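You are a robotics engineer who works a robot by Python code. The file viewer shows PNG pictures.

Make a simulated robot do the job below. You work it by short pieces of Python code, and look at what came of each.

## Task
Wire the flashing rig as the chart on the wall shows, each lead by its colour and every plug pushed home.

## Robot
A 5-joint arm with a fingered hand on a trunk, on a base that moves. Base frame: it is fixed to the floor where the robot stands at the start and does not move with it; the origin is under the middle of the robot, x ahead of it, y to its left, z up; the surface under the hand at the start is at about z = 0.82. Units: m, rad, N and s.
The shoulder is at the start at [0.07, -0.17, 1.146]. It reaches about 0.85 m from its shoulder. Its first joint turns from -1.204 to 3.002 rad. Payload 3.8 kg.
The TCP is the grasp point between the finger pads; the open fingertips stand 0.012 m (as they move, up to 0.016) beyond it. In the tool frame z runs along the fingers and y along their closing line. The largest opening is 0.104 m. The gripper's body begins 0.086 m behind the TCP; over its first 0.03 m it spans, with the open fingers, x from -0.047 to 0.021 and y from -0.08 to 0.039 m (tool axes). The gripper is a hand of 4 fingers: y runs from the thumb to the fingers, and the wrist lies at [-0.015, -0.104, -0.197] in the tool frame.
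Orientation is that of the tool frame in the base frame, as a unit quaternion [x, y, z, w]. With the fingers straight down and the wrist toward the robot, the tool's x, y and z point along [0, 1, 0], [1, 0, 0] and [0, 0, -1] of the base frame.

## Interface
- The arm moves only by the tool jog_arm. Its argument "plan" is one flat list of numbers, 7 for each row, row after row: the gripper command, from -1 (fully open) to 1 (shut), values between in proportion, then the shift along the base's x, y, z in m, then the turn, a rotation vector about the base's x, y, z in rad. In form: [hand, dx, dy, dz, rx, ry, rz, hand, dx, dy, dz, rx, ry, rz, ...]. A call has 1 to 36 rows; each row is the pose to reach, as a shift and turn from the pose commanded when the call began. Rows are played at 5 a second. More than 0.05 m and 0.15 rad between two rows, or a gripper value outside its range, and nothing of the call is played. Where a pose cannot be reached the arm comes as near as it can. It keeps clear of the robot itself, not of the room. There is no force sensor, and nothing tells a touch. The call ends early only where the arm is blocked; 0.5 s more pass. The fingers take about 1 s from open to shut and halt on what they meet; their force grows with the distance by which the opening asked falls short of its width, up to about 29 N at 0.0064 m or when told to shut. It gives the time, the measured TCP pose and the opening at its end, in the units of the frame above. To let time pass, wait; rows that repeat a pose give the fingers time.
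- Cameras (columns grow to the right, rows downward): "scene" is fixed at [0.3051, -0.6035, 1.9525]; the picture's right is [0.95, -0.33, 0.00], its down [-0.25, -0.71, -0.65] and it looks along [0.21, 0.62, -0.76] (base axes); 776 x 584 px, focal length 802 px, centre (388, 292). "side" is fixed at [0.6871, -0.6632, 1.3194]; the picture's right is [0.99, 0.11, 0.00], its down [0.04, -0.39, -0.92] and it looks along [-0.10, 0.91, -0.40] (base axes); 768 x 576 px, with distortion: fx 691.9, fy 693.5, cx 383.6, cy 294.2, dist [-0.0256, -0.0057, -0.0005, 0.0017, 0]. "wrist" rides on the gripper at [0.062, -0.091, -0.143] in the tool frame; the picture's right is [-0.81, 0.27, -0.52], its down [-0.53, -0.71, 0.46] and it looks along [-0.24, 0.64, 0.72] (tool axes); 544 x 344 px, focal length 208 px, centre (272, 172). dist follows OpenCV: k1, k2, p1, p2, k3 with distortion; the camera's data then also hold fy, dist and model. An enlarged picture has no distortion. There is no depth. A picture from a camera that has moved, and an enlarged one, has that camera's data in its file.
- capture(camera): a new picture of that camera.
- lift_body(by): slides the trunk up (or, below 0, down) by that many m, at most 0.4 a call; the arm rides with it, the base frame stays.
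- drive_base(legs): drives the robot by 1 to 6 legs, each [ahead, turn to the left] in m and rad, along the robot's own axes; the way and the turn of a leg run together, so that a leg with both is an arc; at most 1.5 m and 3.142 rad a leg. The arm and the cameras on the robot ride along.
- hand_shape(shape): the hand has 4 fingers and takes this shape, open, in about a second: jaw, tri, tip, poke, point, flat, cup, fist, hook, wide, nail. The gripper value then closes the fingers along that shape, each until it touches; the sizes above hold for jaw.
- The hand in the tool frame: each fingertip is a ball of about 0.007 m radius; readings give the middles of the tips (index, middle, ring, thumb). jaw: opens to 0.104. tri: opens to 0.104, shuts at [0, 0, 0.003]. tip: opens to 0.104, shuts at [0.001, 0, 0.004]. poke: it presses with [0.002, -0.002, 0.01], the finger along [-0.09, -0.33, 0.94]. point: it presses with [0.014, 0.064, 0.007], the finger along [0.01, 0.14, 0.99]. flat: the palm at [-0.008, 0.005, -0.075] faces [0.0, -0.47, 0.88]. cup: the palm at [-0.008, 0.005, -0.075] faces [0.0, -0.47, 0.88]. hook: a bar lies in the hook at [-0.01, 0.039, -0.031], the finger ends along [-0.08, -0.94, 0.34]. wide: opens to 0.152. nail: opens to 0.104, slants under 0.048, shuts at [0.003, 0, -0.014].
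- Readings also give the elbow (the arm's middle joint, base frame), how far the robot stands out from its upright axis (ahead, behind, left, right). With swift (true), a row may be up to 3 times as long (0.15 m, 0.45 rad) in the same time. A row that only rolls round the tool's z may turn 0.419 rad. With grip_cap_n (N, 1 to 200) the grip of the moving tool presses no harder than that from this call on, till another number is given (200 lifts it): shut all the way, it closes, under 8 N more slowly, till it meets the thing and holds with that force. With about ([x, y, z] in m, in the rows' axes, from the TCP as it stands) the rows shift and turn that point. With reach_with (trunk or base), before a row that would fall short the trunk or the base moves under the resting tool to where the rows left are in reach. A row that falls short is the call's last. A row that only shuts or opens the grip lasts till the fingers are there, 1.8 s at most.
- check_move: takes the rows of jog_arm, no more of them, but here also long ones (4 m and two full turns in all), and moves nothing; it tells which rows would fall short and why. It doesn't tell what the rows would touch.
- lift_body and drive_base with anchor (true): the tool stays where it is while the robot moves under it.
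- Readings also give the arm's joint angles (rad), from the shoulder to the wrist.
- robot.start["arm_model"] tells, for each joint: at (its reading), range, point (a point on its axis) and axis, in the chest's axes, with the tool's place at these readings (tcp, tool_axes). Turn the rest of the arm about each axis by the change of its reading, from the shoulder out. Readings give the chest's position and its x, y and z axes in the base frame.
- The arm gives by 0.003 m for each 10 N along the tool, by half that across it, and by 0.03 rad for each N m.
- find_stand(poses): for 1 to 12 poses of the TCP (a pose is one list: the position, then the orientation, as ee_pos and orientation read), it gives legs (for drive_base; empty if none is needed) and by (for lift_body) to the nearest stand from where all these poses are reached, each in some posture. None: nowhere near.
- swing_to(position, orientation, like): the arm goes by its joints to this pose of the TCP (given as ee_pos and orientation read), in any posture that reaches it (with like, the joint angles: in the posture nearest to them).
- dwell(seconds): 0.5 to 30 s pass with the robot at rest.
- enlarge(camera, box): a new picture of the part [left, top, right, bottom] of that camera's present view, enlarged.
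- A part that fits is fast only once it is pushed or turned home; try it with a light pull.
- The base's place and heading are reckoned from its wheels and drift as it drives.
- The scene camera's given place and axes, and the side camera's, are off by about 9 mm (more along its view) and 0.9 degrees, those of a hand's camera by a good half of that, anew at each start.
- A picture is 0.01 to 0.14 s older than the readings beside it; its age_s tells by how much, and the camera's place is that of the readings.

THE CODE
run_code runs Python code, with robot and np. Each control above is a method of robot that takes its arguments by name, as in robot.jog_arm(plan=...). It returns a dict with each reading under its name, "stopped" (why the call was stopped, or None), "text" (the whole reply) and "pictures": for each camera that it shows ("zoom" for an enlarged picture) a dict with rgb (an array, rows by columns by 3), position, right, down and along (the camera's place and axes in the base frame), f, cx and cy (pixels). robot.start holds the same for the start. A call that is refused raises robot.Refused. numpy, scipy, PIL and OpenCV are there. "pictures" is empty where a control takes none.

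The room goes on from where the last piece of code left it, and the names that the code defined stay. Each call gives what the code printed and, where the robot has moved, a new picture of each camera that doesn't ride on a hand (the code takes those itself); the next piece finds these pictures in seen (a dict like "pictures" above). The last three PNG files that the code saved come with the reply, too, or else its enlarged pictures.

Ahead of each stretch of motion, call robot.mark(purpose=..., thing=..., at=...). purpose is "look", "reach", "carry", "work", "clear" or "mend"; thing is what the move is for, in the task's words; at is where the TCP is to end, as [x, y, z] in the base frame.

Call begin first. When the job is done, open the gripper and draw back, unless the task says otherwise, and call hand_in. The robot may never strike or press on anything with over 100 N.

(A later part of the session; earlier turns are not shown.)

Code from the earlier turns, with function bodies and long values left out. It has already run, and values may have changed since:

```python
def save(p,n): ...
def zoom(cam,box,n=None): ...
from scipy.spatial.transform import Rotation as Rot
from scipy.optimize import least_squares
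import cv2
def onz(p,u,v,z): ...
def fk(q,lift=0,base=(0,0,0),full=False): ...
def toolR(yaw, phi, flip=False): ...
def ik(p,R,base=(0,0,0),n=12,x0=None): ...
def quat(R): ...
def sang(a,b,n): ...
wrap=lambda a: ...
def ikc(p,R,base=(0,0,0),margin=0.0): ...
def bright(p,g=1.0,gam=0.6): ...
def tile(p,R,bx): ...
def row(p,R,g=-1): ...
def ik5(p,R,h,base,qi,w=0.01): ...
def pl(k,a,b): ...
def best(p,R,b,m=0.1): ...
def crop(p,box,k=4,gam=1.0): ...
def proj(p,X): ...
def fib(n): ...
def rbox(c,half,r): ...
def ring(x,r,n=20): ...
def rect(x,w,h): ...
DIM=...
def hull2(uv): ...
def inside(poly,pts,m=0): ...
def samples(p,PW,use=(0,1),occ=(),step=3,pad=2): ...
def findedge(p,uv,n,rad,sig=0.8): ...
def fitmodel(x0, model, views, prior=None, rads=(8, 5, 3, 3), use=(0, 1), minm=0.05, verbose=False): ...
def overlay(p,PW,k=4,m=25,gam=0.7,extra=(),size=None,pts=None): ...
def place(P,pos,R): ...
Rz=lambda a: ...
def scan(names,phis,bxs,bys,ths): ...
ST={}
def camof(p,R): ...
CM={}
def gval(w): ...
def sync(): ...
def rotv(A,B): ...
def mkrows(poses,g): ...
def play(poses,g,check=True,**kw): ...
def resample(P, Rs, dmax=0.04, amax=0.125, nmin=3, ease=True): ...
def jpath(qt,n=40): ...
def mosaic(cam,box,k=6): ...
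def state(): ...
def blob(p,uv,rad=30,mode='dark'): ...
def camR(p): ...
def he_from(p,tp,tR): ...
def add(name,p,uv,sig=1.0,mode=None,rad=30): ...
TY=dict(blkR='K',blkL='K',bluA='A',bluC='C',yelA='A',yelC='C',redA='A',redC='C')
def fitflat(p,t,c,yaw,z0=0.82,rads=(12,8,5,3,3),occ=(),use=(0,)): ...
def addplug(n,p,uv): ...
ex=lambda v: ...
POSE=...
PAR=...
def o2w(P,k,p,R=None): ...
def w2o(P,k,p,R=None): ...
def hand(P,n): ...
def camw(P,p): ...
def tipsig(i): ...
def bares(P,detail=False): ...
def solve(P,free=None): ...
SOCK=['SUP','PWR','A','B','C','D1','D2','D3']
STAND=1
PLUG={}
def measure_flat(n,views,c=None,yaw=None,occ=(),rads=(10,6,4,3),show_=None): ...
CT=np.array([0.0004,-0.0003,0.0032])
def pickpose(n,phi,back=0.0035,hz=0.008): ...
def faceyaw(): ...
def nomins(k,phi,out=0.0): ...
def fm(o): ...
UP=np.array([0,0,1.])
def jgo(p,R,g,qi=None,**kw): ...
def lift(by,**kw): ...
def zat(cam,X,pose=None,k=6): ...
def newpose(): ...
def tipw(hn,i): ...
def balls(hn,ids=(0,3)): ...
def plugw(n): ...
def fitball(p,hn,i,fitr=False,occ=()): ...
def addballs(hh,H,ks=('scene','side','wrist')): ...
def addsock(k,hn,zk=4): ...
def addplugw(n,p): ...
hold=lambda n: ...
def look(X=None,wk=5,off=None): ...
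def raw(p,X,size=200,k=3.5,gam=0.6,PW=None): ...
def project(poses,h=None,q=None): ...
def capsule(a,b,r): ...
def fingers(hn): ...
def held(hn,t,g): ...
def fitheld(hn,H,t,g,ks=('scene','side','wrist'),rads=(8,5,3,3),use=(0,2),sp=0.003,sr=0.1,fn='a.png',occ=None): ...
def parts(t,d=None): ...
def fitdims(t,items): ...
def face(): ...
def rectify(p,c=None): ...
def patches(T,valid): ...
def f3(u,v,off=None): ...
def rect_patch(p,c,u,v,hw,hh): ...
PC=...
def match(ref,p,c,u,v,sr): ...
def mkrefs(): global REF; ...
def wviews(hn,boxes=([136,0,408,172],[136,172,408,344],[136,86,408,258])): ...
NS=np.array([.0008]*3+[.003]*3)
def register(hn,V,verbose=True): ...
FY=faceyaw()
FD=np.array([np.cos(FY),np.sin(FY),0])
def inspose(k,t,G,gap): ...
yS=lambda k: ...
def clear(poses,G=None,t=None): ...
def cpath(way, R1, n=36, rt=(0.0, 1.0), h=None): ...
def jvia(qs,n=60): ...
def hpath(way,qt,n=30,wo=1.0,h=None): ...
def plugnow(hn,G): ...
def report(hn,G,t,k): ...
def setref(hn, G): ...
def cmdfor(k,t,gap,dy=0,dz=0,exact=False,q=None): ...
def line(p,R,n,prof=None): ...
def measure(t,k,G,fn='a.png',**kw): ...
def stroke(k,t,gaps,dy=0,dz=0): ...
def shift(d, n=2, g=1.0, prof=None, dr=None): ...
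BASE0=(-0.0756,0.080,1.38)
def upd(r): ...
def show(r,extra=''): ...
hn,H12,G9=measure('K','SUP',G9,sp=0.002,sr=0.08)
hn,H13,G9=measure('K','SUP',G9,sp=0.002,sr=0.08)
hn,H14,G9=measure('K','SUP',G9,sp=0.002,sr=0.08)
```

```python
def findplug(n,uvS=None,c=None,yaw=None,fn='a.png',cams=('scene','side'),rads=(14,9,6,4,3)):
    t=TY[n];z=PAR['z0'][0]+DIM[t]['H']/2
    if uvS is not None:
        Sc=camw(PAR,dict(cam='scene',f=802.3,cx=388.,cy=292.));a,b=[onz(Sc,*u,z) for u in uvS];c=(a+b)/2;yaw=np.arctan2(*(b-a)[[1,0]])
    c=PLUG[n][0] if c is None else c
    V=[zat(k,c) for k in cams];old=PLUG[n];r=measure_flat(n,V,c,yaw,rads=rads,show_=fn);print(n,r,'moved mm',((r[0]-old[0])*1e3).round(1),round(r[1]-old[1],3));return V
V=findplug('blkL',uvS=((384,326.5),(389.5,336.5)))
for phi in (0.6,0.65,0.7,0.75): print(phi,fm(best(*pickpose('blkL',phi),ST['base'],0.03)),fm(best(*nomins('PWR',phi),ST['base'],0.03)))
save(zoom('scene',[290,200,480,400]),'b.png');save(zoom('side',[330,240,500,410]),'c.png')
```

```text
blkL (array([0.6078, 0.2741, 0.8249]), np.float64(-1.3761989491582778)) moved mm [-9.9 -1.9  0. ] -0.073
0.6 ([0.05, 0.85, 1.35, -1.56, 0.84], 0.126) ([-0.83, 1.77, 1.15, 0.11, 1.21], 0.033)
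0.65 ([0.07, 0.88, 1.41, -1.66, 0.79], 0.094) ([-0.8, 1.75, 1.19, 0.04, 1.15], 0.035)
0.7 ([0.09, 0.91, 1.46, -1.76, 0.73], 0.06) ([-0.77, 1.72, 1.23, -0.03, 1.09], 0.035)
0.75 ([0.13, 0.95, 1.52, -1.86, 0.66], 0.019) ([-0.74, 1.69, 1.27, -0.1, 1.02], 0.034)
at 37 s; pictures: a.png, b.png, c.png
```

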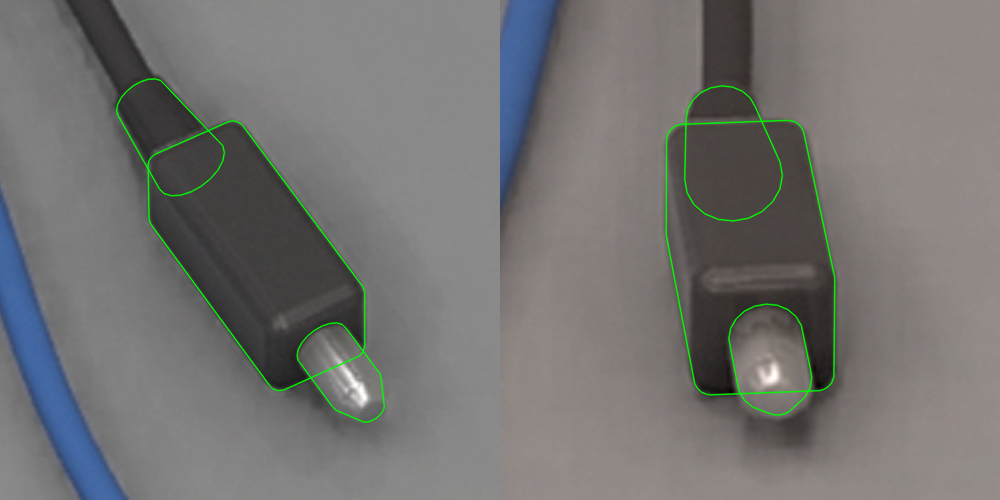

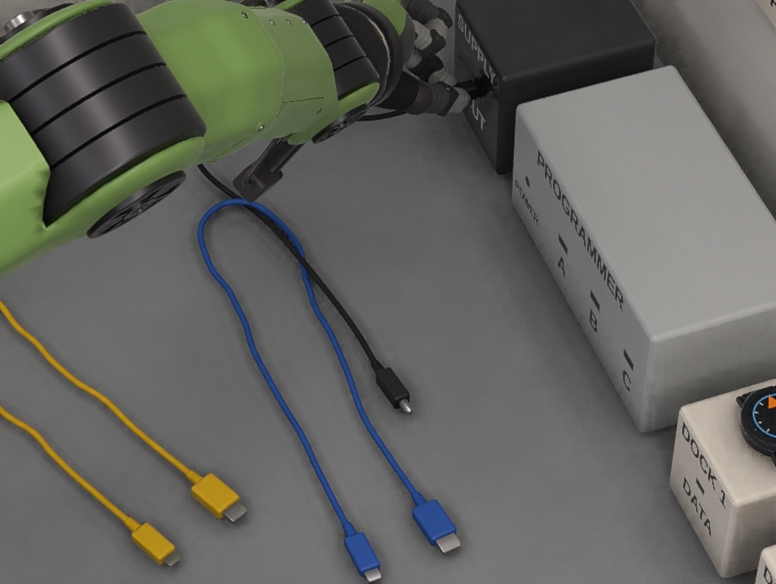

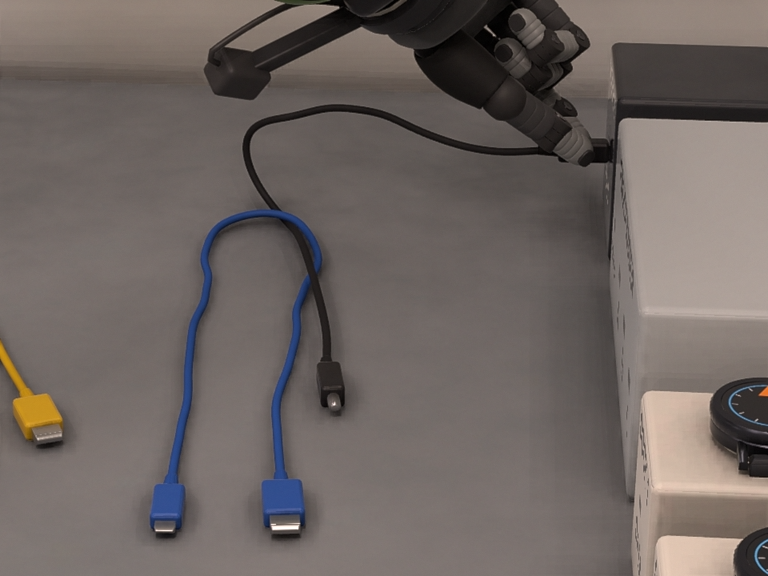

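```python
def sockv(d): return Rz(FY-PAR['st%d'%STAND][2])@np.array(d)
robot.mark(purpose='work',thing='black lead plug in SUPPLY OUT, light pull',at=(CM['p']+sockv([-0.0025,0.001,0])).tolist())
shift([-0.0025,0.0012,0.0],2)
robot.mark(purpose='clear',thing='black lead plug in SUPPLY OUT',at=(CM['p']+0.09*UP).tolist())
play(hold(1)+project([(CM['p']+sockv([-0.001,0,0.003]),CM['R']),(CM['p']+sockv([-0.003,0,0.008]),CM['R'])]),[gval(0.019)]*3)
lift(0.06-ST['h'])
def fitsock(k,t,fn='a.png',cams=('scene','side'),init=None,occ=()):
    V=[zat(c,PAR['X'+k]-0.012*FD) for c in cams];C=[camw(PAR,v) for v in V];P=parts(t)
    def model(x,i): return C[i],place(P[:1]+[P[0][:4]*0+rect(-0.012,.001,.001)]+P[2:],PAR['X'+k]+Rz(FY)@x[:3],Rz(FY)@ex(x[3:])),occ
    x=fitmodel(np.zeros(6) if init is None else init,model,V,prior=lambda x:x/np.array([.003,.0004,.0004,.05,.05,.05]),rads=(8,5,3,3),use=(0,2),minm=0.03)
    print(k,'front (along,left,up) mm',(x[:3]*1e3).round(2),'rpy',x[3:].round(3))
    ims=[overlay(C[i],model(x,i)[1],gam=0.55) for i in range(len(V))]
    if fn: save(np.hstack(ims),fn)
    return x,ims,V
x,_,VSUP=fitsock('SUP','K')
V=findplug('blkL',fn='b.png')
def topview(p,c,half=0.05,z=None,res=0.000125,gam=0.7):
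    z=PAR['z0'][0]+0.002 if z is None else z;n=int(2*half/res);a=(np.arange(n)-n/2)*res;xx,yy=np.meshgrid(c[0]+a,c[1]-a)
    uv=proj(camw(PAR,p),np.c_[xx.ravel(),yy.ravel(),np.full(n*n,z)]).astype(np.float32).reshape(n,n,2)
    im=cv2.remap((255*(p['rgb']/255.)**gam).astype(np.uint8),uv[...,0],uv[...,1],cv2.INTER_CUBIC);return im
c,yaw=PLUG['blkL'];im=topview(V[0],c)
def bluecable(p,c,yaw,col='blue'):
    im=topview(p,c,gam=1).astype(int);m={'blue':im[...,2]-im[...,0],'red':im[...,0]-im[...,1],'yel':im[...,1]-im[...,2]}[col]>35
    v,u=np.nonzero(m);X=np.c_[(u-400)*0.000125,-(v-400)*0.000125]@Rz(yaw)[:2,:2]
    return [(round(a*1e3),round(float(np.median(X[np.abs(X[:,0]-a)<0.001,1]))*1e3,1)) for a in np.arange(-0.025,0.041,0.005) if (np.abs(X[:,0]-a)<0.001).any()]
print('blue cable in plug frame (along, left)',bluecable(V[0],c,yaw));save(im,'c.png')
```

```text
t 37.7 p [0.7062, 0.4801, 0.8701] gap 0.01 q [-0.927  2.053  1.199 -0.138  1.417] h -0.0294 chest off [-0.1 -0.5 -0.4] stopped None err mm [ 1.2 -2.8 -1.9] rot [-0.0037 -0.0007 -0.0026]
t 39.2 p [0.7008, 0.4806, 0.8792] gap 0.0202 q [-0.869  2.021  1.241 -0.155  1.363] h -0.0295 chest off [-0.3 -0.3  0.1] stopped None err mm [-1.2 -2.1 -0.8] rot [ 0.0006 -0.0023 -0.0001]
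t 40.8 p [0.7018, 0.4815, 0.9682] gap 0.0207 q [-0.86   2.014  1.243 -0.155  1.354] h 0.0588 chest off [0.6 0.1 0. ] stopped None err mm [-0.2 -1.2 -1.3] rot [ 0.0024 -0.0023  0.0007]
SUP front (along,left,up) mm [-0.44  0.92 -1.3 ] rpy [-0.322 -0.007  0.062]
blkL (array([0.6078, 0.2741, 0.8249]), np.float64(-1.3757459015291098)) moved mm [-0.  0.  0.] 0.0
blue cable in plug frame (along, left) [(-25, -17.2), (-20, -18.4), (-15, -19.7), (-10, -21.1), (-5, -22.4), (0, -23.6), (5, -24.6), (10, -25.3), (15, -25.9), (20, -26.3), (25, -26.5), (30, -26.6), (35, -26.8), (40, -27.0)]
at 41 s; pictures: scene, side, a.png, b.png, c.png
```

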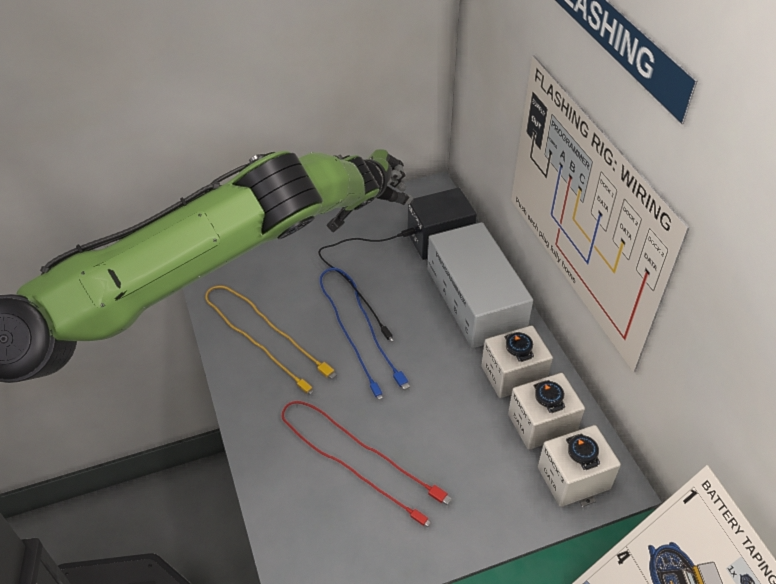

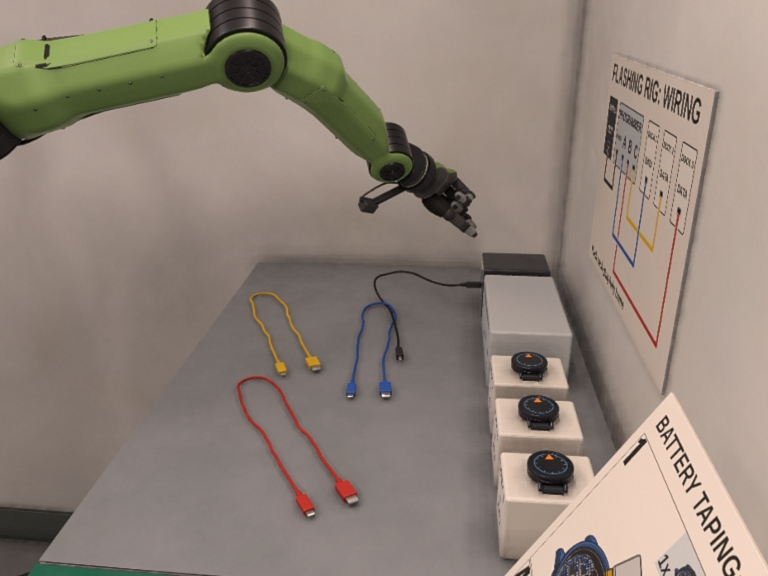

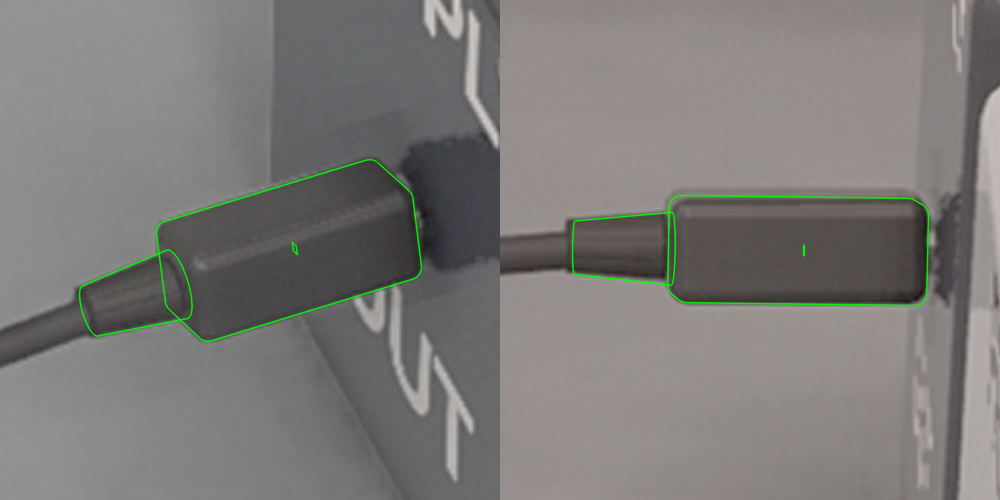

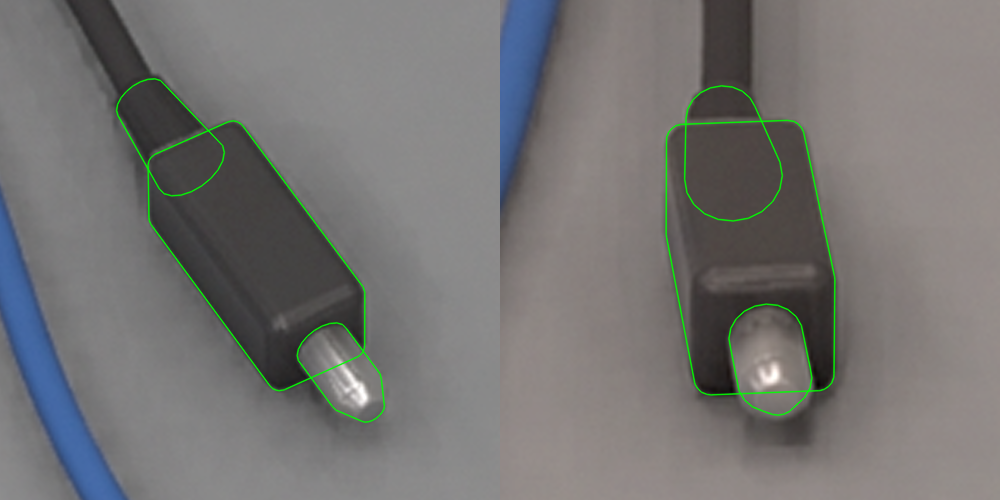

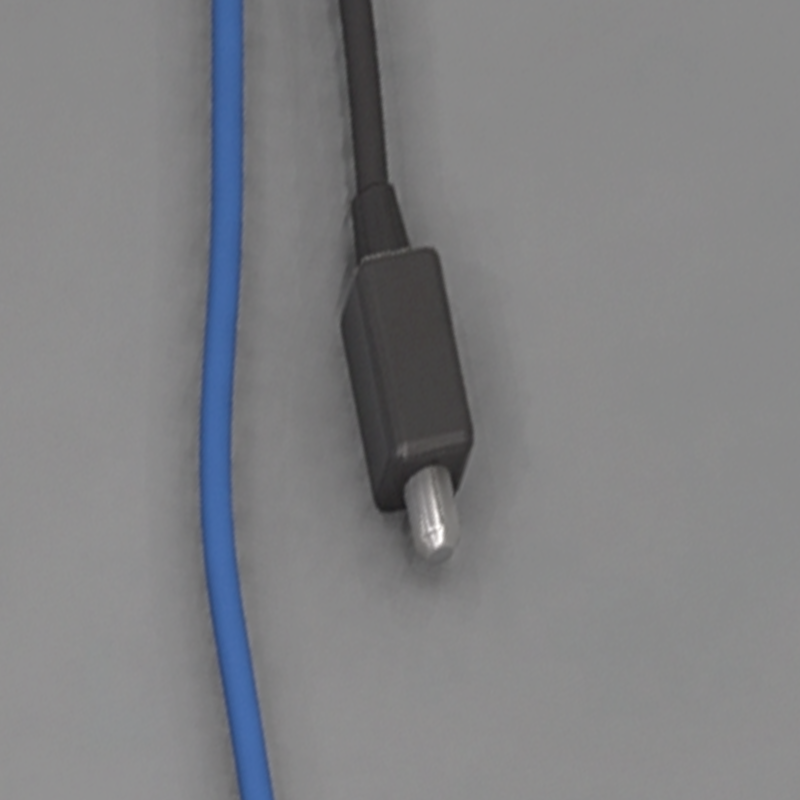

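```python
def jac(q,h):
    p0=fk(q,h,ST['base'])[0];return np.array([(fk(q+1e-5*e,h,ST['base'])[0]-p0)/1e-5 for e in np.eye(5)]).T
J=jac(np.array([-0.93,2.055,1.18,-0.11,1.42]),-0.033);print(J,J.T@np.array([-1,0,0]))
PHI=0.735
pk,Rk=pickpose('blkL',PHI,hz=0.0087);pk=pk+0.0008*Rk[:,1];o=best(pk,Rk,ST['base'],0.03);print(pk,fm(o));dh=ST['h']-o['h']
qt=ik5(pk+dh*UP,Rk,ST['h'],ST['base'],o['q'])[0]
poses=hpath([np.array([0.645,0.37,0.94])],qt);print(np.array([p for p,R in poses]),hpath.step,clear(poses))
robot.mark(purpose='reach',thing='black lead second plug',at=pk.tolist())
play(poses,np.linspace(gval(0.019),gval(0.017),len(poses)))
def hover(n):
    hn,H=look(X=(PLUG[n][0]+o2w(PAR,STAND,ST['p']))/2,wk=4);H['V']=wviews(hn);register(hn,H['V'])
    hp,hR=w2o(PAR,STAND,*hand(PAR,hn));off=hp-CM['p'];print('hand-cmd mm',(off*1e3).round(1),rotv(hR,CM['R']).round(4),POSE[hn]['tips'][[0,3]].tolist())
    save(np.hstack([overlay(camw(PAR,H[k]),plugw(n)+balls(hn)) for k in('scene','side','wrist')]),'a.png');return hn,H,off
hn,Hh,off=hover('blkL');print('to go',(pk-CM['p']-off)*1e3)
```

```text
[[ 0.0462 -0.1499 -0.3952 -0.1749 -0.0316]
 [ 0.2394  0.4566  0.0475  0.0179  0.0115]
 [ 0.4733  0.3131 -0.3116 -0.1332 -0.0183]] [-0.0462  0.1499  0.3952  0.1749  0.0316]
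[0.6041 0.2905 0.8311] ([0.12, 0.94, 1.5, -1.83, 0.68], 0.032)
[[0.6989 0.4765 0.9687]
 [0.6934 0.4657 0.9673]
 [0.6864 0.4517 0.9653]
 [0.677  0.4331 0.9622]
 [0.6652 0.4097 0.9566]
 [0.6537 0.387  0.9486]
 [0.6443 0.3685 0.9391]
 [0.637  0.3543 0.929 ]
 [0.6309 0.3425 0.9189]
 [0.6256 0.3322 0.9086]
 [0.6206 0.3224 0.8978]
 [0.6156 0.3126 0.886 ]
 [0.6102 0.3021 0.8728]
 [0.6062 0.2945 0.8628]
 [0.6041 0.2905 0.8575]] 0.12694091002473018 ((np.float64(0.047), 0, 1, 0), (np.float64(0.0276), 14, 1))
t 44.3 p [0.6049, 0.2902, 0.8548] gap 0.017 q [ 0.115  0.941  1.501 -1.824  0.684] h 0.0574 chest off [ 0.5 -0.4  0. ] stopped None err mm [ 0.8 -0.3 -2.7] rot [-0.0002 -0.0016  0.0035]
register H15 24 u range 870 4246 rms px 0.04 dp mm [ 0.32 -1.63  0.48] dr [ 0.001  -0.0003 -0.0016]
hand-cmd mm [ 1.1 -1.9 -2.2] [ 0.0008 -0.0019  0.0019] [[0.0015, 0.0156, 0.004], [-0.0005, -0.0174, 0.003]]
to go [ -1.0689   1.9317 -24.1993]
at 44 s; pictures: scene, side, a.png
```

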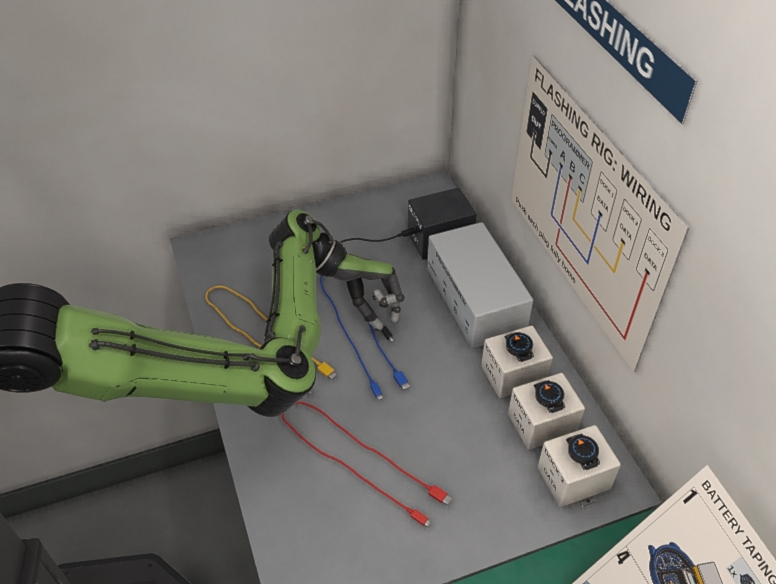

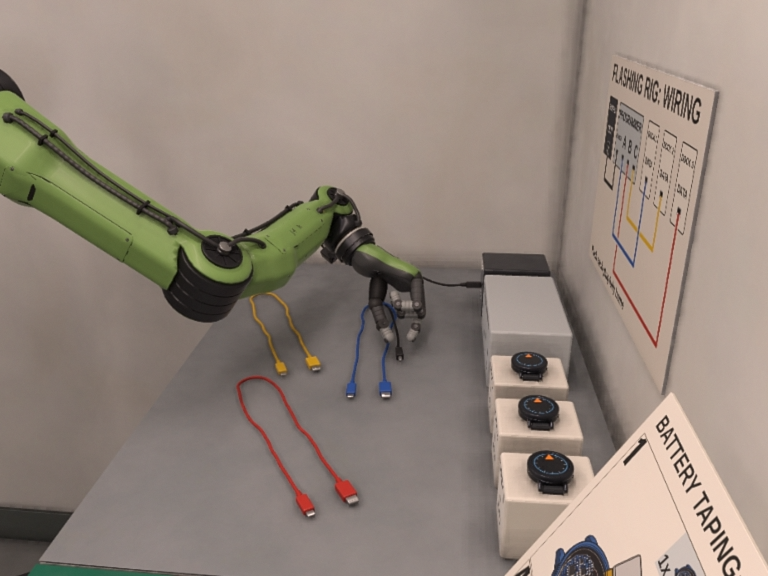

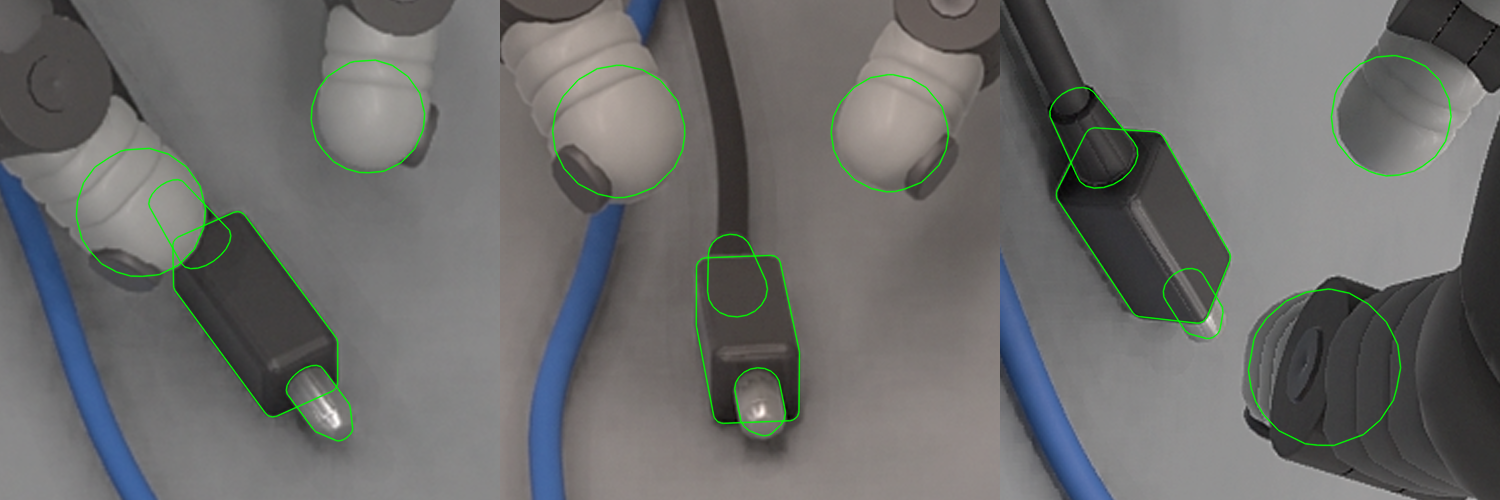

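```python
lift(-0.0240)
d=np.array([-0.0010,0.0016,0])-0.0006*Rk[:,1]
play(project([(CM['p']+d*0.6,CM['R']),(CM['p']+d,CM['R']),(CM['p']+d,CM['R'])]),[gval(0.013),gval(0.008),1.0],check=False);print(ST['r']['fingertips'])
def grasped(n,**kw):
    t=TY[n];hn,H=look();H['V']=wviews(hn);register(hn,H['V']);hp,hR=hand(PAR,hn);c,yaw=PLUG[n]
    g=(hR.T@(c+Rz(yaw)@[DIM[t]['L']/2,0,0]-hp),hR.T@Rz(yaw));g[0][1]=(g[1]@[0.0155,0,0])[1]-0.0003
    G=fitheld(hn,H,t,g,use=(0,2) if t=='K' else (0,1,2),sp=0.0015,sr=0.06,**kw);setref(hn,G)
    print('plug height',(plugnow(hn,G)[0][2]-PAR['z0'][0])*1e3);save(np.hstack([raw(H[k],hp+hR@CT,200,3) for k in('scene','side')]),'b.png');return hn,H,G
hn,Hg,G=grasped('blkL')
```

```text
t 45.3 p [0.605, 0.2895, 0.8316] gap 0.017 q [ 0.115  0.939  1.497 -1.82   0.686] h 0.0351 chest off [-0.8  0.3  0. ] stopped None err mm [ 0.9 -1.  -1.9] rot [ 0.003  -0.0018  0.0022]
t 46.6 p [0.6023, 0.2908, 0.833] gap 0.011 q [ 0.117  0.937  1.503 -1.826  0.684] h 0.035 chest off [-0.5  0.5  0. ] stopped None err mm [-0.3 -1.2 -0.5] rot [ 0.0022 -0.0027  0.0003]
[[0.0018, 0.0106, 0.0028], [-0.0094, -0.0027, -0.0522], [-0.0247, -0.0075, -0.061], [-0.001, -0.0097, 0.0029]]
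register H16 27 u range 870 4246 rms px 0.04 dp mm [ 1.67 -1.41 -0.81] dr [-0.0021  0.0026  0.0001]
n [(0, 0, 27), (0, 2, 11), (1, 0, 25), (1, 2, 7), (2, 0, 23), (2, 2, 19)] med 0.3
delta mm [-2.06  0.49  1.1 ] rad [-0.153 -0.026  0.069] sd [0.14 0.07 0.11] [0.031 0.009 0.008]
plug world rpy [-0.154 -0.02  -1.305] front [0.6115 0.264  0.8263] pinch in plug [-13.   -0.9   3.4]
plug height 6.552656783257782
at 47 s; pictures: scene, side, a.png, b.png
```

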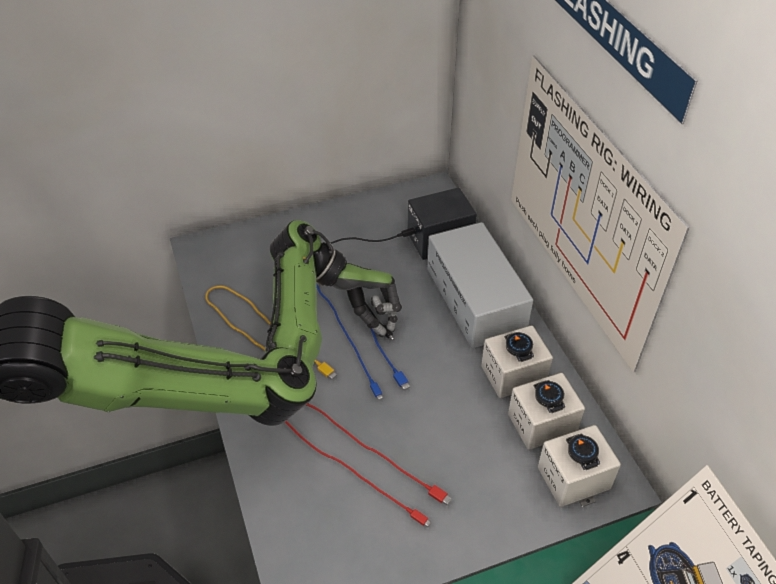

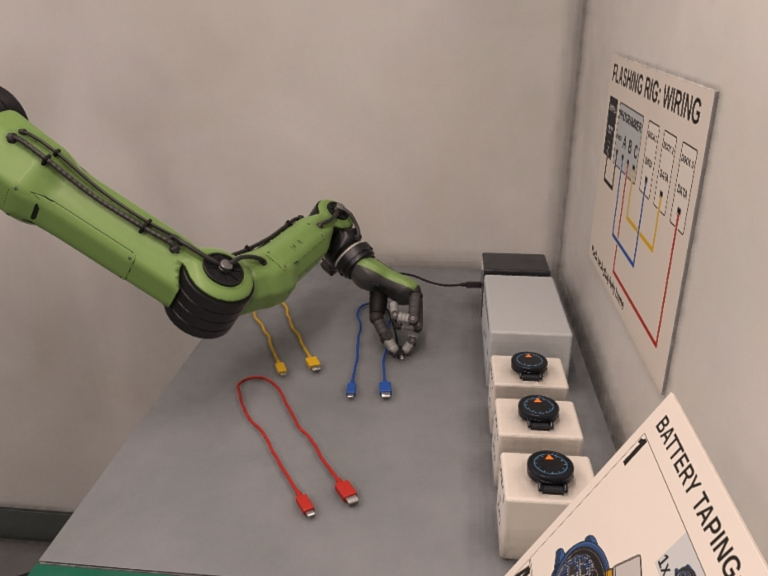

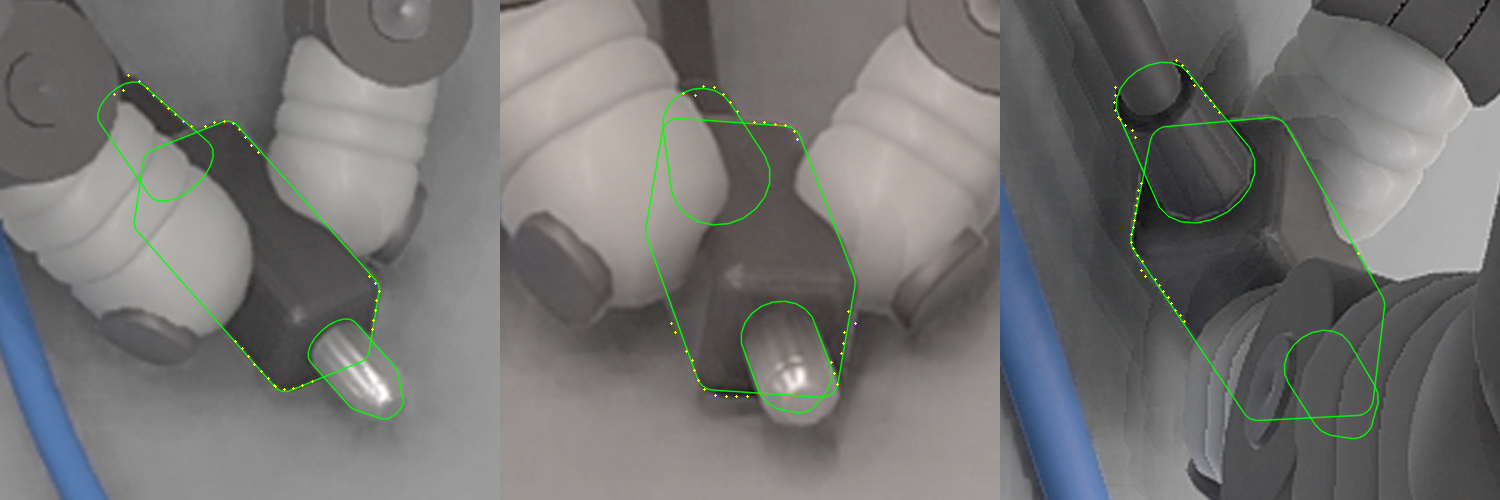

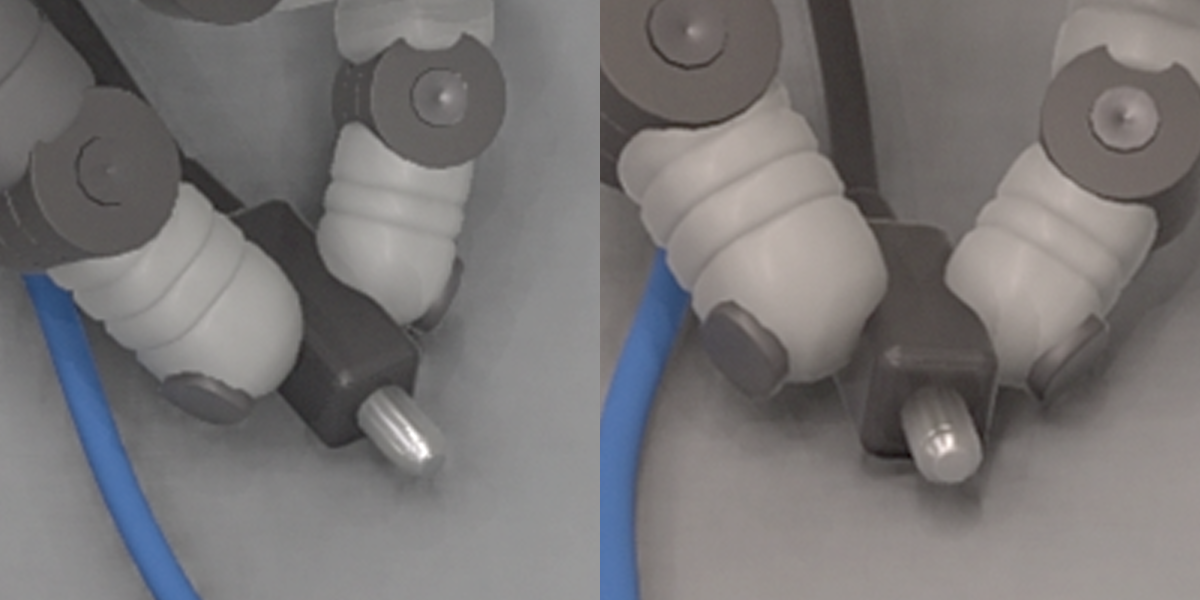

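```python
OFFI=np.array([-0.001,-0.0005,-0.0016])
def unroll(G,hn):
    fr,Rp=plugnow(hn,G);a=Rot.from_matrix(Rp).as_euler('xyz')[0];return G[0],G[1]@ex([-a,0,0])
def plancarry(k,t,G,gap=0.005,way=None,hgap=-0.005):
    p,R=inspose(k,t,G,gap);p=p-OFFI;pm,Rm=inspose(k,t,G,hgap);om=best(pm-OFFI,Rm,ST['base'],0.03);dh=ST['h']-om['h']
    if abs(dh)<0.004: dh=0
    top=p+max(dh,0)*UP;qt,e,er=ik5(top,R,ST['h'],ST['base'],om['q'])
    if way is None:
        a=CM['p'];m=(a+top)/2;m[0]=min(m[0],0.675);m[2]=max(top[2]+0.004,a[2]+0.04);b=a+(m-a)*np.array([0.18,0.18,0.55]);way=[b,m]
    poses=hpath(way,qt);print(fm(om),'dh',dh,'er',er,'step',hpath.step,clear(poses,G,t));print(np.array([np.r_[p_,Rot.from_matrix(R_@G[1]).as_euler('xyz')] for p_,R_ in poses]).round(3))
    return poses,dh,p
poses,dh,pe=plancarry('PWR','K',unroll(G,hn))
cl=clear(poses,G,'K')
if cl[0][0]>0.003 and dh>=0:
    robot.mark(purpose='carry',thing='black lead second plug to POWER',at=pe.tolist())
    play(poses,1.0)
    if dh>0: lift(-dh)
    hn,H,G=measure('K','PWR',unroll(G,hn),sp=0.0015,sr=0.08,rads=(12,8,5,3,3))
```

```text
([-0.82, 1.76, 1.27, -0.13, 1.17], 0.04) dh -0.004929786512300513 er [ 0.035  -0.1203 -0.0542] step 0.10744454578160051 ((np.float64(0.0033), 12, 19, 1), (np.float64(0.0075), 0, 1))
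[[ 0.604  0.293  0.838  0.015 -0.028 -1.246]
 [ 0.606  0.295  0.845  0.045 -0.046 -1.173]
 [ 0.61   0.299  0.855  0.088 -0.073 -1.065]
 [ 0.616  0.305  0.862  0.125 -0.102 -0.955]
 [ 0.623  0.313  0.868  0.154 -0.131 -0.843]
 [ 0.632  0.322  0.872  0.172 -0.159 -0.728]
 [ 0.643  0.333  0.875  0.175 -0.186 -0.609]
 [ 0.655  0.345  0.877  0.163 -0.206 -0.487]
 [ 0.667  0.357  0.877  0.136 -0.215 -0.362]
 [ 0.679  0.37   0.876  0.099 -0.207 -0.238]
 [ 0.691  0.381  0.874  0.062 -0.175 -0.119]
 [ 0.697  0.388  0.873  0.042 -0.141 -0.045]
 [ 0.7    0.39   0.872  0.033 -0.121 -0.009]]
at 47 s; pictures: none, as the robot has not moved
```

```python
def sens(p,R,base):
    o=best(p,R,base,0.03)
    if o is None: return None
    def hh(p,R): return min(ikc(p,R,base),key=lambda x:abs(x['h']-o['h']))['h']
    B=Rz(FY-PAR['st%d'%STAND][2]);pin=p+R@CT
    gp=[(hh(p+0.002*B[:,i],R)-hh(p-0.002*B[:,i],R))/0.004 for i in range(2)]
    gr=[(hh(pin-ex(0.01*B[:,i])@R@CT,ex(0.01*B[:,i])@R)-hh(pin-ex(-0.01*B[:,i])@R@CT,ex(-0.01*B[:,i])@R))/0.02 for i in range(3)]
    return round(o['h'],3),np.round(gp,2),np.round(gr,3),'rad/10mm %.3f'%(abs(gp[0])*0.01/np.linalg.norm(gr))
for k in SOCK[:7]: print(k,sens(*nomins(k,0.72),ST['base']))
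b0=np.array(BASE0)
for db in (0.06,-0.06,-0.12,-0.2):
    b=b0+db*np.array([np.cos(1.38),np.sin(1.38),0]);print('ahead',db,[(k,(lambda s:None if s is None else (s[0],s[3][-5:]))(sens(*nomins(k,0.72),tuple(b)))) for k in SOCK[1:]])
for dt in (0.12,-0.12,-0.25):
    b=b0+[0,0,dt];print('turn',dt,[(k,(lambda s:None if s is None else (s[0],s[3][-5:]))(sens(*nomins(k,0.72),tuple(b)))) for k in SOCK[1:]])
```

```text
SUP (np.float64(-0.037), array([-1.04, -0.7 ]), array([-0.26 , -0.006, -0.219]), 'rad/10mm 0.031')
PWR (np.float64(0.035), array([-0.91, -0.88]), array([-0.046,  0.014, -0.023]), 'rad/10mm 0.170')
A (np.float64(0.091), array([-1.08, -1.01]), array([ 0.111, -0.088,  0.021]), 'rad/10mm 0.075')
B (np.float64(0.141), array([-1.31, -0.97]), array([ 0.199, -0.218, -0.018]), 'rad/10mm 0.044')
C (np.float64(0.184), array([-1.48, -0.71]), array([ 0.187, -0.299, -0.095]), 'rad/10mm 0.041')
D1 (np.float64(0.221), array([-1.51, -0.03]), array([ 0.001, -0.246, -0.189]), 'rad/10mm 0.049')
D2 (np.float64(0.185), array([-1.65,  0.78]), array([-0.237, -0.136, -0.263]), 'rad/10mm 0.044')
ahead 0.06 [('PWR', (np.float64(0.105), '0.055')), ('A', (np.float64(0.168), '0.036')), ('B', (np.float64(0.211), '0.036')), ('C', (np.float64(0.235), '0.041')), ('D1', (np.float64(0.232), '0.049')), ('D2', (np.float64(0.155), '0.042')), ('D3', None)]
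ahead -0.06 [('PWR', (np.float64(-0.027), '0.044')), ('A', (np.float64(0.021), '0.131')), ('B', (np.float64(0.067), '0.128')), ('C', (np.float64(0.115), '0.058')), ('D1', (np.float64(0.186), '0.047')), ('D2', (np.float64(0.193), '0.051')), ('D3', None)]
ahead -0.12 [('PWR', (np.float64(-0.095), '0.036')), ('A', (np.float64(-0.044), '0.047')), ('B', (np.float64(-0.001), '0.091')), ('C', (np.float64(0.043), '0.186')), ('D1', (np.float64(0.13), '0.056')), ('D2', (np.float64(0.175), '0.053')), ('D3', (np.float64(0.142), '0.046'))]
ahead -0.2 [('PWR', None), ('A', None), ('B', (np.float64(-0.099), '0.046')), ('C', (np.float64(-0.051), '0.061')), ('D1', (np.float64(0.038), '0.124')), ('D2', (np.float64(0.117), '0.062')), ('D3', (np.float64(0.141), '0.055'))]
turn 0.12 [('PWR', (np.float64(0.095), '0.064')), ('A', (np.float64(0.158), '0.038')), ('B', (np.float64(0.204), '0.038')), ('C', (np.float64(0.23), '0.046')), ('D1', (np.float64(0.225), '0.051')), ('D2', (np.float64(0.159), '0.043')), ('D3', None)]
turn -0.12 [('PWR', (np.float64(-0.023), '0.038')), ('A', (np.float64(0.025), '0.139')), ('B', (np.float64(0.071), '0.131')), ('C', (np.float64(0.118), '0.060')), ('D1', (np.float64(0.183), '0.047')), ('D2', (np.float64(0.188), '0.049')), ('D3', None)]
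turn -0.25 [('PWR', (np.float64(-0.093), '0.024')), ('A', (np.float64(-0.047), '0.037')), ('B', (np.float64(-0.004), '0.080')), ('C', (np.float64(0.041), '0.363')), ('D1', (np.float64(0.119), '0.067')), ('D2', (np.float64(0.156), '0.053')), ('D3', (np.float64(0.122), '0.044'))]
at 47 s; pictures: none, as the robot has not moved
```

```python
Gu=unroll(G,hn)
pe,Re=inspose('PWR','K',Gu,0.005);pe=pe-OFFI;oe=best(pe,Re,ST['base'],0.03);print(fm(oe))
robot.mark(purpose='carry',thing='black lead second plug to POWER',at=pe.tolist())
lift(oe['h']+0.011-ST['h'])
m=(CM['p']+pe)/2;m[2]=0.876;m[0]-=0.004
poses=hpath([m],oe['q'],h=oe['h']);print(hpath.step,clear(poses,G,'K'));print(robot.check_move(plan=mkrows(poses,1))['text'].split('\n')[0])
r=play(poses,1.0,check=False);print(r['text'])
```

```text
([-0.81, 1.74, 1.31, -0.17, 1.15], 0.048)
t 47.6 p [0.6039, 0.2909, 0.8546] gap 0.0096 q [ 0.122  0.939  1.506 -1.833  0.681] h 0.0562 chest off [0.7 1.3 0. ] stopped None err mm [ 1.3 -1.1 -2.5] rot [-0.0036 -0.0004  0.004 ]
0.15018281992327345 ((np.float64(0.004), 13, 19, 1), (np.float64(0.0284), 0, 1))
would fall short: row 5, 6, 7, 8, 11, 12, 13, 14 (row 5: the arm can't take that pose from this posture; short by 0.006 m and 0.052 rad; no clear posture reaches the last pose from here; it does with the tool turned by [0.192, 0.0, 0.175] rad about the base axes; with reach_with the robot looks for a place from which the rows are in reach)
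t 49.5 p [0.6272, 0.3143, 0.8697] gap 0.0092 q [-0.138  1.087  1.689 -1.511  0.747] h 0.0562 chest off [0.2 1.1 0. ] stopped None err mm [-72.5 -75.9  -2.8] rot [ 0.1221 -0.1205 -0.9363]
t: 49.5
ee_pos: [0.6272, 0.3143, 0.8697]
orientation: [0.452, 0.809, -0.106, 0.361]
finger_gap: 0.0092
shape: tip
fingertips: [[0.0007, 0.0101, 0.0037], [-0.0081, -0.0022, -0.0581], [-0.0248, -0.0043, -0.0659], [0.0003, -0.0088, 0.0024]]
joint angles: [-0.138, 1.087, 0.0, 1.689, 0.0, -1.511, 0.747]
elbow: [0.3968, 0.0669, 1.042]
out of reach, approached as far as the arm can: row 5 (row 5: the arm can't take that pose from this posture; short by 0.007 m and 0.052 rad)
joints allow a turn about the tool's z of: [0.0, 0.0]
trunk travel left (down, up): [-0.655, 0.285]
robot x, y, heading: [-0.0773, 0.0786, 1.379]
stands out: [0.438, 0.272, 0.309, 0.664]
chest position: [-0.0756, 0.0799, 1.2019]
chest axes: [[0.1896, 0.9819, -0.0001], [-0.9819, 0.1896, 0.0003], [0.0003, 0.0, 1.0]]
at 50 s; pictures: scene, side
```

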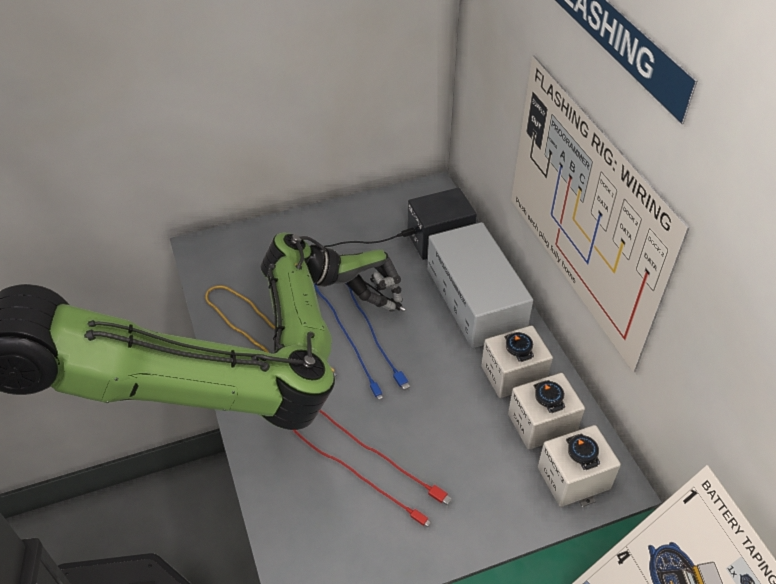

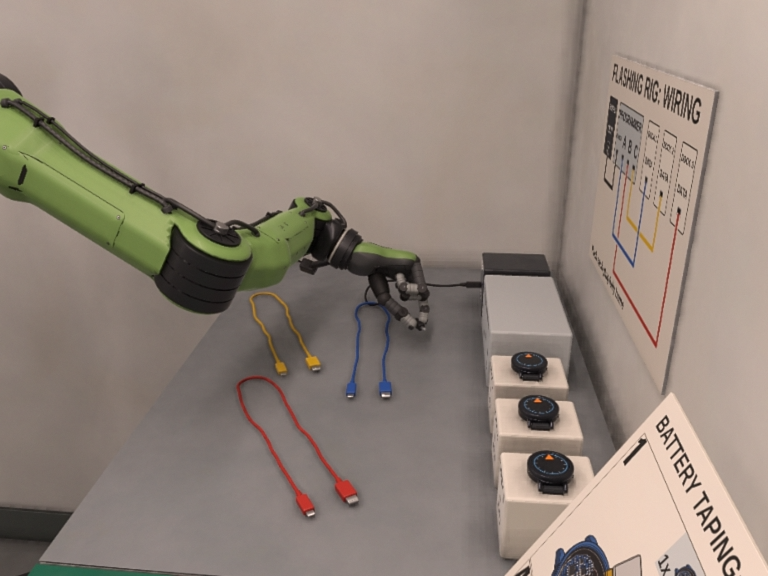

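```python
c=robot.check_move(plan=[1,0,0,0,0,0,0]);print(c['text']);T=np.array(ST['r']['fingertips'])
print('row5',(poses[4][0]+T@poses[4][1].T).round(4),'\nmeasured',(ST['p']+T@ST['R'].T).round(4))
for db in (0.05,0.07,0.09,0.11):
    b=tuple(b0+db*np.array([np.cos(1.38),np.sin(1.38),0]));print('ahead',db,[(k,(lambda s:None if s is None else (float(s[0]),s[3][-5:]))(sens(*nomins(k,0.72),b))) for k in SOCK[1:7]])
    for phi in (0.62,0.7,0.76): print('   ',phi,[(n,(lambda o:None if o is None else (round(float(o['h']),3),round(float(o['q'][3]),2)))(best(*pickpose(n,phi),b,0.03))) for n in ('bluA','bluC','yelA','yelC')])
```

```text
every row is in reach
fingertips at the last pose, as now bent (base frame): [[0.636, 0.322, 0.869], [0.6, 0.339, 0.917], [0.599, 0.33, 0.934], [0.621, 0.311, 0.867]]
row5 [[0.6396 0.3278 0.8698]
 [0.6003 0.3439 0.9172]
 [0.6003 0.3356 0.9338]
 [0.6244 0.3167 0.8676]] 
measured [[0.6369 0.3187 0.8681]
 [0.5997 0.3367 0.9165]
 [0.5998 0.3284 0.9331]
 [0.6212 0.3083 0.8664]]
ahead 0.05 [('PWR', (0.093, '0.069')), ('A', (0.155, '0.038')), ('B', (0.2, '0.036')), ('C', (0.228, '0.040')), ('D1', (0.232, '0.049')), ('D2', None)]
    0.62 [('bluA', (0.243, -1.22)), ('bluC', (0.244, -1.39)), ('yelA', (0.136, -1.62)), ('yelC', (0.109, -1.76))]
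    0.7 [('bluA', (0.218, -1.34)), ('bluC', (0.22, -1.51)), ('yelA', (0.11, -1.75)), ('yelC', (0.085, -1.89))]
    0.76 [('bluA', (0.197, -1.43)), ('bluC', (0.2, -1.59)), ('yelA', (0.09, -1.84)), ('yelC', None)]
ahead 0.07 [('PWR', (0.118, '0.046')), ('A', (0.181, '0.034')), ('B', (0.22, '0.036')), ('C', (0.241, '0.042')), ('D1', (0.232, '0.048')), ('D2', (0.151, '0.041'))]
    0.62 [('bluA', (0.25, -1.19)), ('bluC', (0.251, -1.35)), ('yelA', (0.14, -1.6)), ('yelC', (0.111, -1.73))]
    0.7 [('bluA', (0.226, -1.31)), ('bluC', (0.229, -1.47)), ('yelA', (0.117, -1.72)), ('yelC', (0.09, -1.86))]
    0.76 [('bluA', (0.207, -1.4)), ('bluC', (0.211, -1.55)), ('yelA', (0.098, -1.81)), ('yelC', (0.072, -1.95))]
ahead 0.09 [('PWR', (0.146, '0.036')), ('A', (0.205, '0.033')), ('B', (0.238, '0.037')), ('C', (0.251, '0.044')), ('D1', (0.229, '0.045')), ('D2', (0.138, '0.038'))]
    0.62 [('bluA', (0.256, -1.16)), ('bluC', (0.257, -1.32)), ('yelA', (0.142, -1.57)), ('yelC', (0.112, -1.71))]
    0.7 [('bluA', (0.234, -1.27)), ('bluC', (0.236, -1.43)), ('yelA', (0.122, -1.69)), ('yelC', (0.093, -1.83))]
    0.76 [('bluA', (0.216, -1.36)), ('bluC', (0.22, -1.52)), ('yelA', (0.105, -1.78)), ('yelC', (0.077, -1.92))]
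ahead 0.11 [('PWR', (0.173, '0.032')), ('A', (0.227, '0.033')), ('B', (0.252, '0.038')), ('C', (0.259, '0.046')), ('D1', (0.223, '0.042')), ('D2', (0.12, '0.035'))]
    0.62 [('bluA', (0.26, -1.13)), ('bluC', (0.261, -1.29)), ('yelA', (0.142, -1.55)), ('yelC', (0.11, -1.69))]
    0.7 [('bluA', (0.239, -1.24)), ('bluC', (0.242, -1.4)), ('yelA', (0.124, -1.66)), ('yelC', (0.094, -1.8))]
    0.76 [('bluA', (0.223, -1.33)), ('bluC', (0.227, -1.48)), ('yelA', (0.109, -1.75)), ('yelC', (0.08, -1.89))]
at 50 s; pictures: scene, side
```

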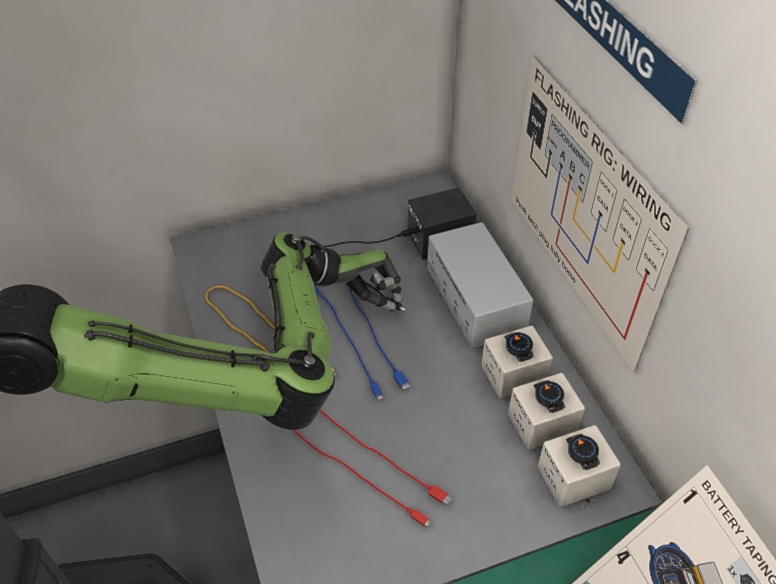

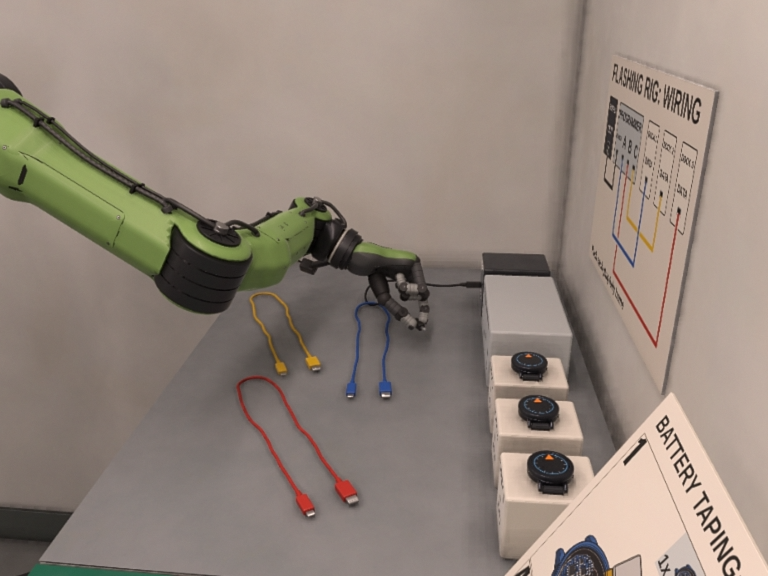

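```python
def syncc():
    # commanded pose: orientation from the reading, position from check_move's fingertips (dithered against rounding)
    sync();T=np.array(ST['r']['fingertips']);E=[]
    for i in range(5):
        d=np.array([1,1,1])*(i-2)*0.0002;c=robot.check_move(plan=[CM.get('g',1.0)]+d.tolist()+[0,0,0])
        F=np.array(c['fingertips at the last pose, as now bent (base frame)'])-d;E.append((F-T@CM['R'].T)[[0,3]].mean(0))
    print('cmd - reading mm',((np.mean(E,0)-ST['p'])*1e3).round(1));CM['p']=np.mean(E,0)
def newstand(r):
    global STAND,BASE0
    a=r['robot x, y, heading'];BASE0=(a[0]+0.0017,a[1]+0.0014,a[2]+0.001);upd(r)
    PAR['st%d'%(STAND+1)]=PAR['st%d'%STAND].copy();STAND+=1
def regstand(hn,V):
    # solve the odometry correction from the print (wide search first)
    k='st%d'%STAND;x0=PAR[k].copy()
    for sr in (70,20,8):
        ob=[]
        for p in V:
            c=camw(PAR,p)
            for u,v in PC:
                m=match(REF[(u,v)],p,c,u,v,sr)
                if m is not None and m[2]>0.9: ob.append((p,f3(u,v),proj(c,f3(u+m[0],v+m[1]))[0]))
        def f(x):
            P=dict(PAR);P[k]=x[:3];P['n'+hn]=x[3:];C={id(p):camw(P,p) for p in V}
            return np.r_[np.concatenate([(proj(C[id(p)],X)[0]-uv)/0.35 for p,X,uv in ob]),(x[:3]-x0)/np.array([.006,.006,.012]),x[3:]/NS]
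        r=least_squares(f,np.r_[PAR[k],PAR['n'+hn]],loss='cauchy' if sr>10 else 'soft_l1',f_scale=3,x_scale=0.001);PAR[k]=r.x[:3];PAR['n'+hn]=r.x[3:]
    print('stand',PAR[k],'change',PAR[k]-x0,'n',len(ob),'rms',(np.sqrt(np.mean(r.fun[:-9]**2))*0.35).round(2),PAR['n'+hn])
r=robot.drive_base(legs=[[0.08,0]]);newstand(r);show(r);syncc()
hn,H=look();H['V']=wviews(hn);regstand(hn,H['V'])
G=fitheld(hn,H,'K',G,sp=0.0015,sr=0.08,rads=(12,8,5,3,3))
print([sens(*inspose('PWR','K',unroll(G,hn),g),ST['base']) for g in (0.005,-0.005)])
```

```text
t 50.9 p [0.6417, 0.3931, 0.87] gap 0.0092 q [-0.136  1.087  1.689 -1.513  0.745] h 0.0559 chest off [2.1 2.9 4.8] stopped None 
cmd - reading mm [-1.2 -0.2 -1.3]
stand [ 0.0006 -0.0117 -0.0253] change [ 0.0001 -0.0005 -0.003 ] n 16 rms 0.03 [ 0.     -0.     -0.0005  0.0016  0.0007 -0.0002]
n [(0, 0, 24), (0, 2, 9), (1, 0, 24), (2, 0, 27), (2, 2, 26)] med 0.42
delta mm [-0.97  0.49 -0.78] rad [ 0.088  0.048 -0.117] sd [0.14 0.1  0.1 ] [0.033 0.011 0.012]
plug world rpy [ 0.092 -0.002 -1.036] front [0.6571 0.3694 0.8628] pinch in plug [-12.2  -1.    4.2]
[(np.float64(0.192), array([-1.7, -1.1]), array([ 0.295, -0.406, -0.233]), 'rad/10mm 0.031'), (np.float64(0.175), array([-1.7 , -1.11]), array([ 0.279, -0.373, -0.201]), 'rad/10mm 0.033')]
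at 52 s; pictures: scene, side, a.png
```

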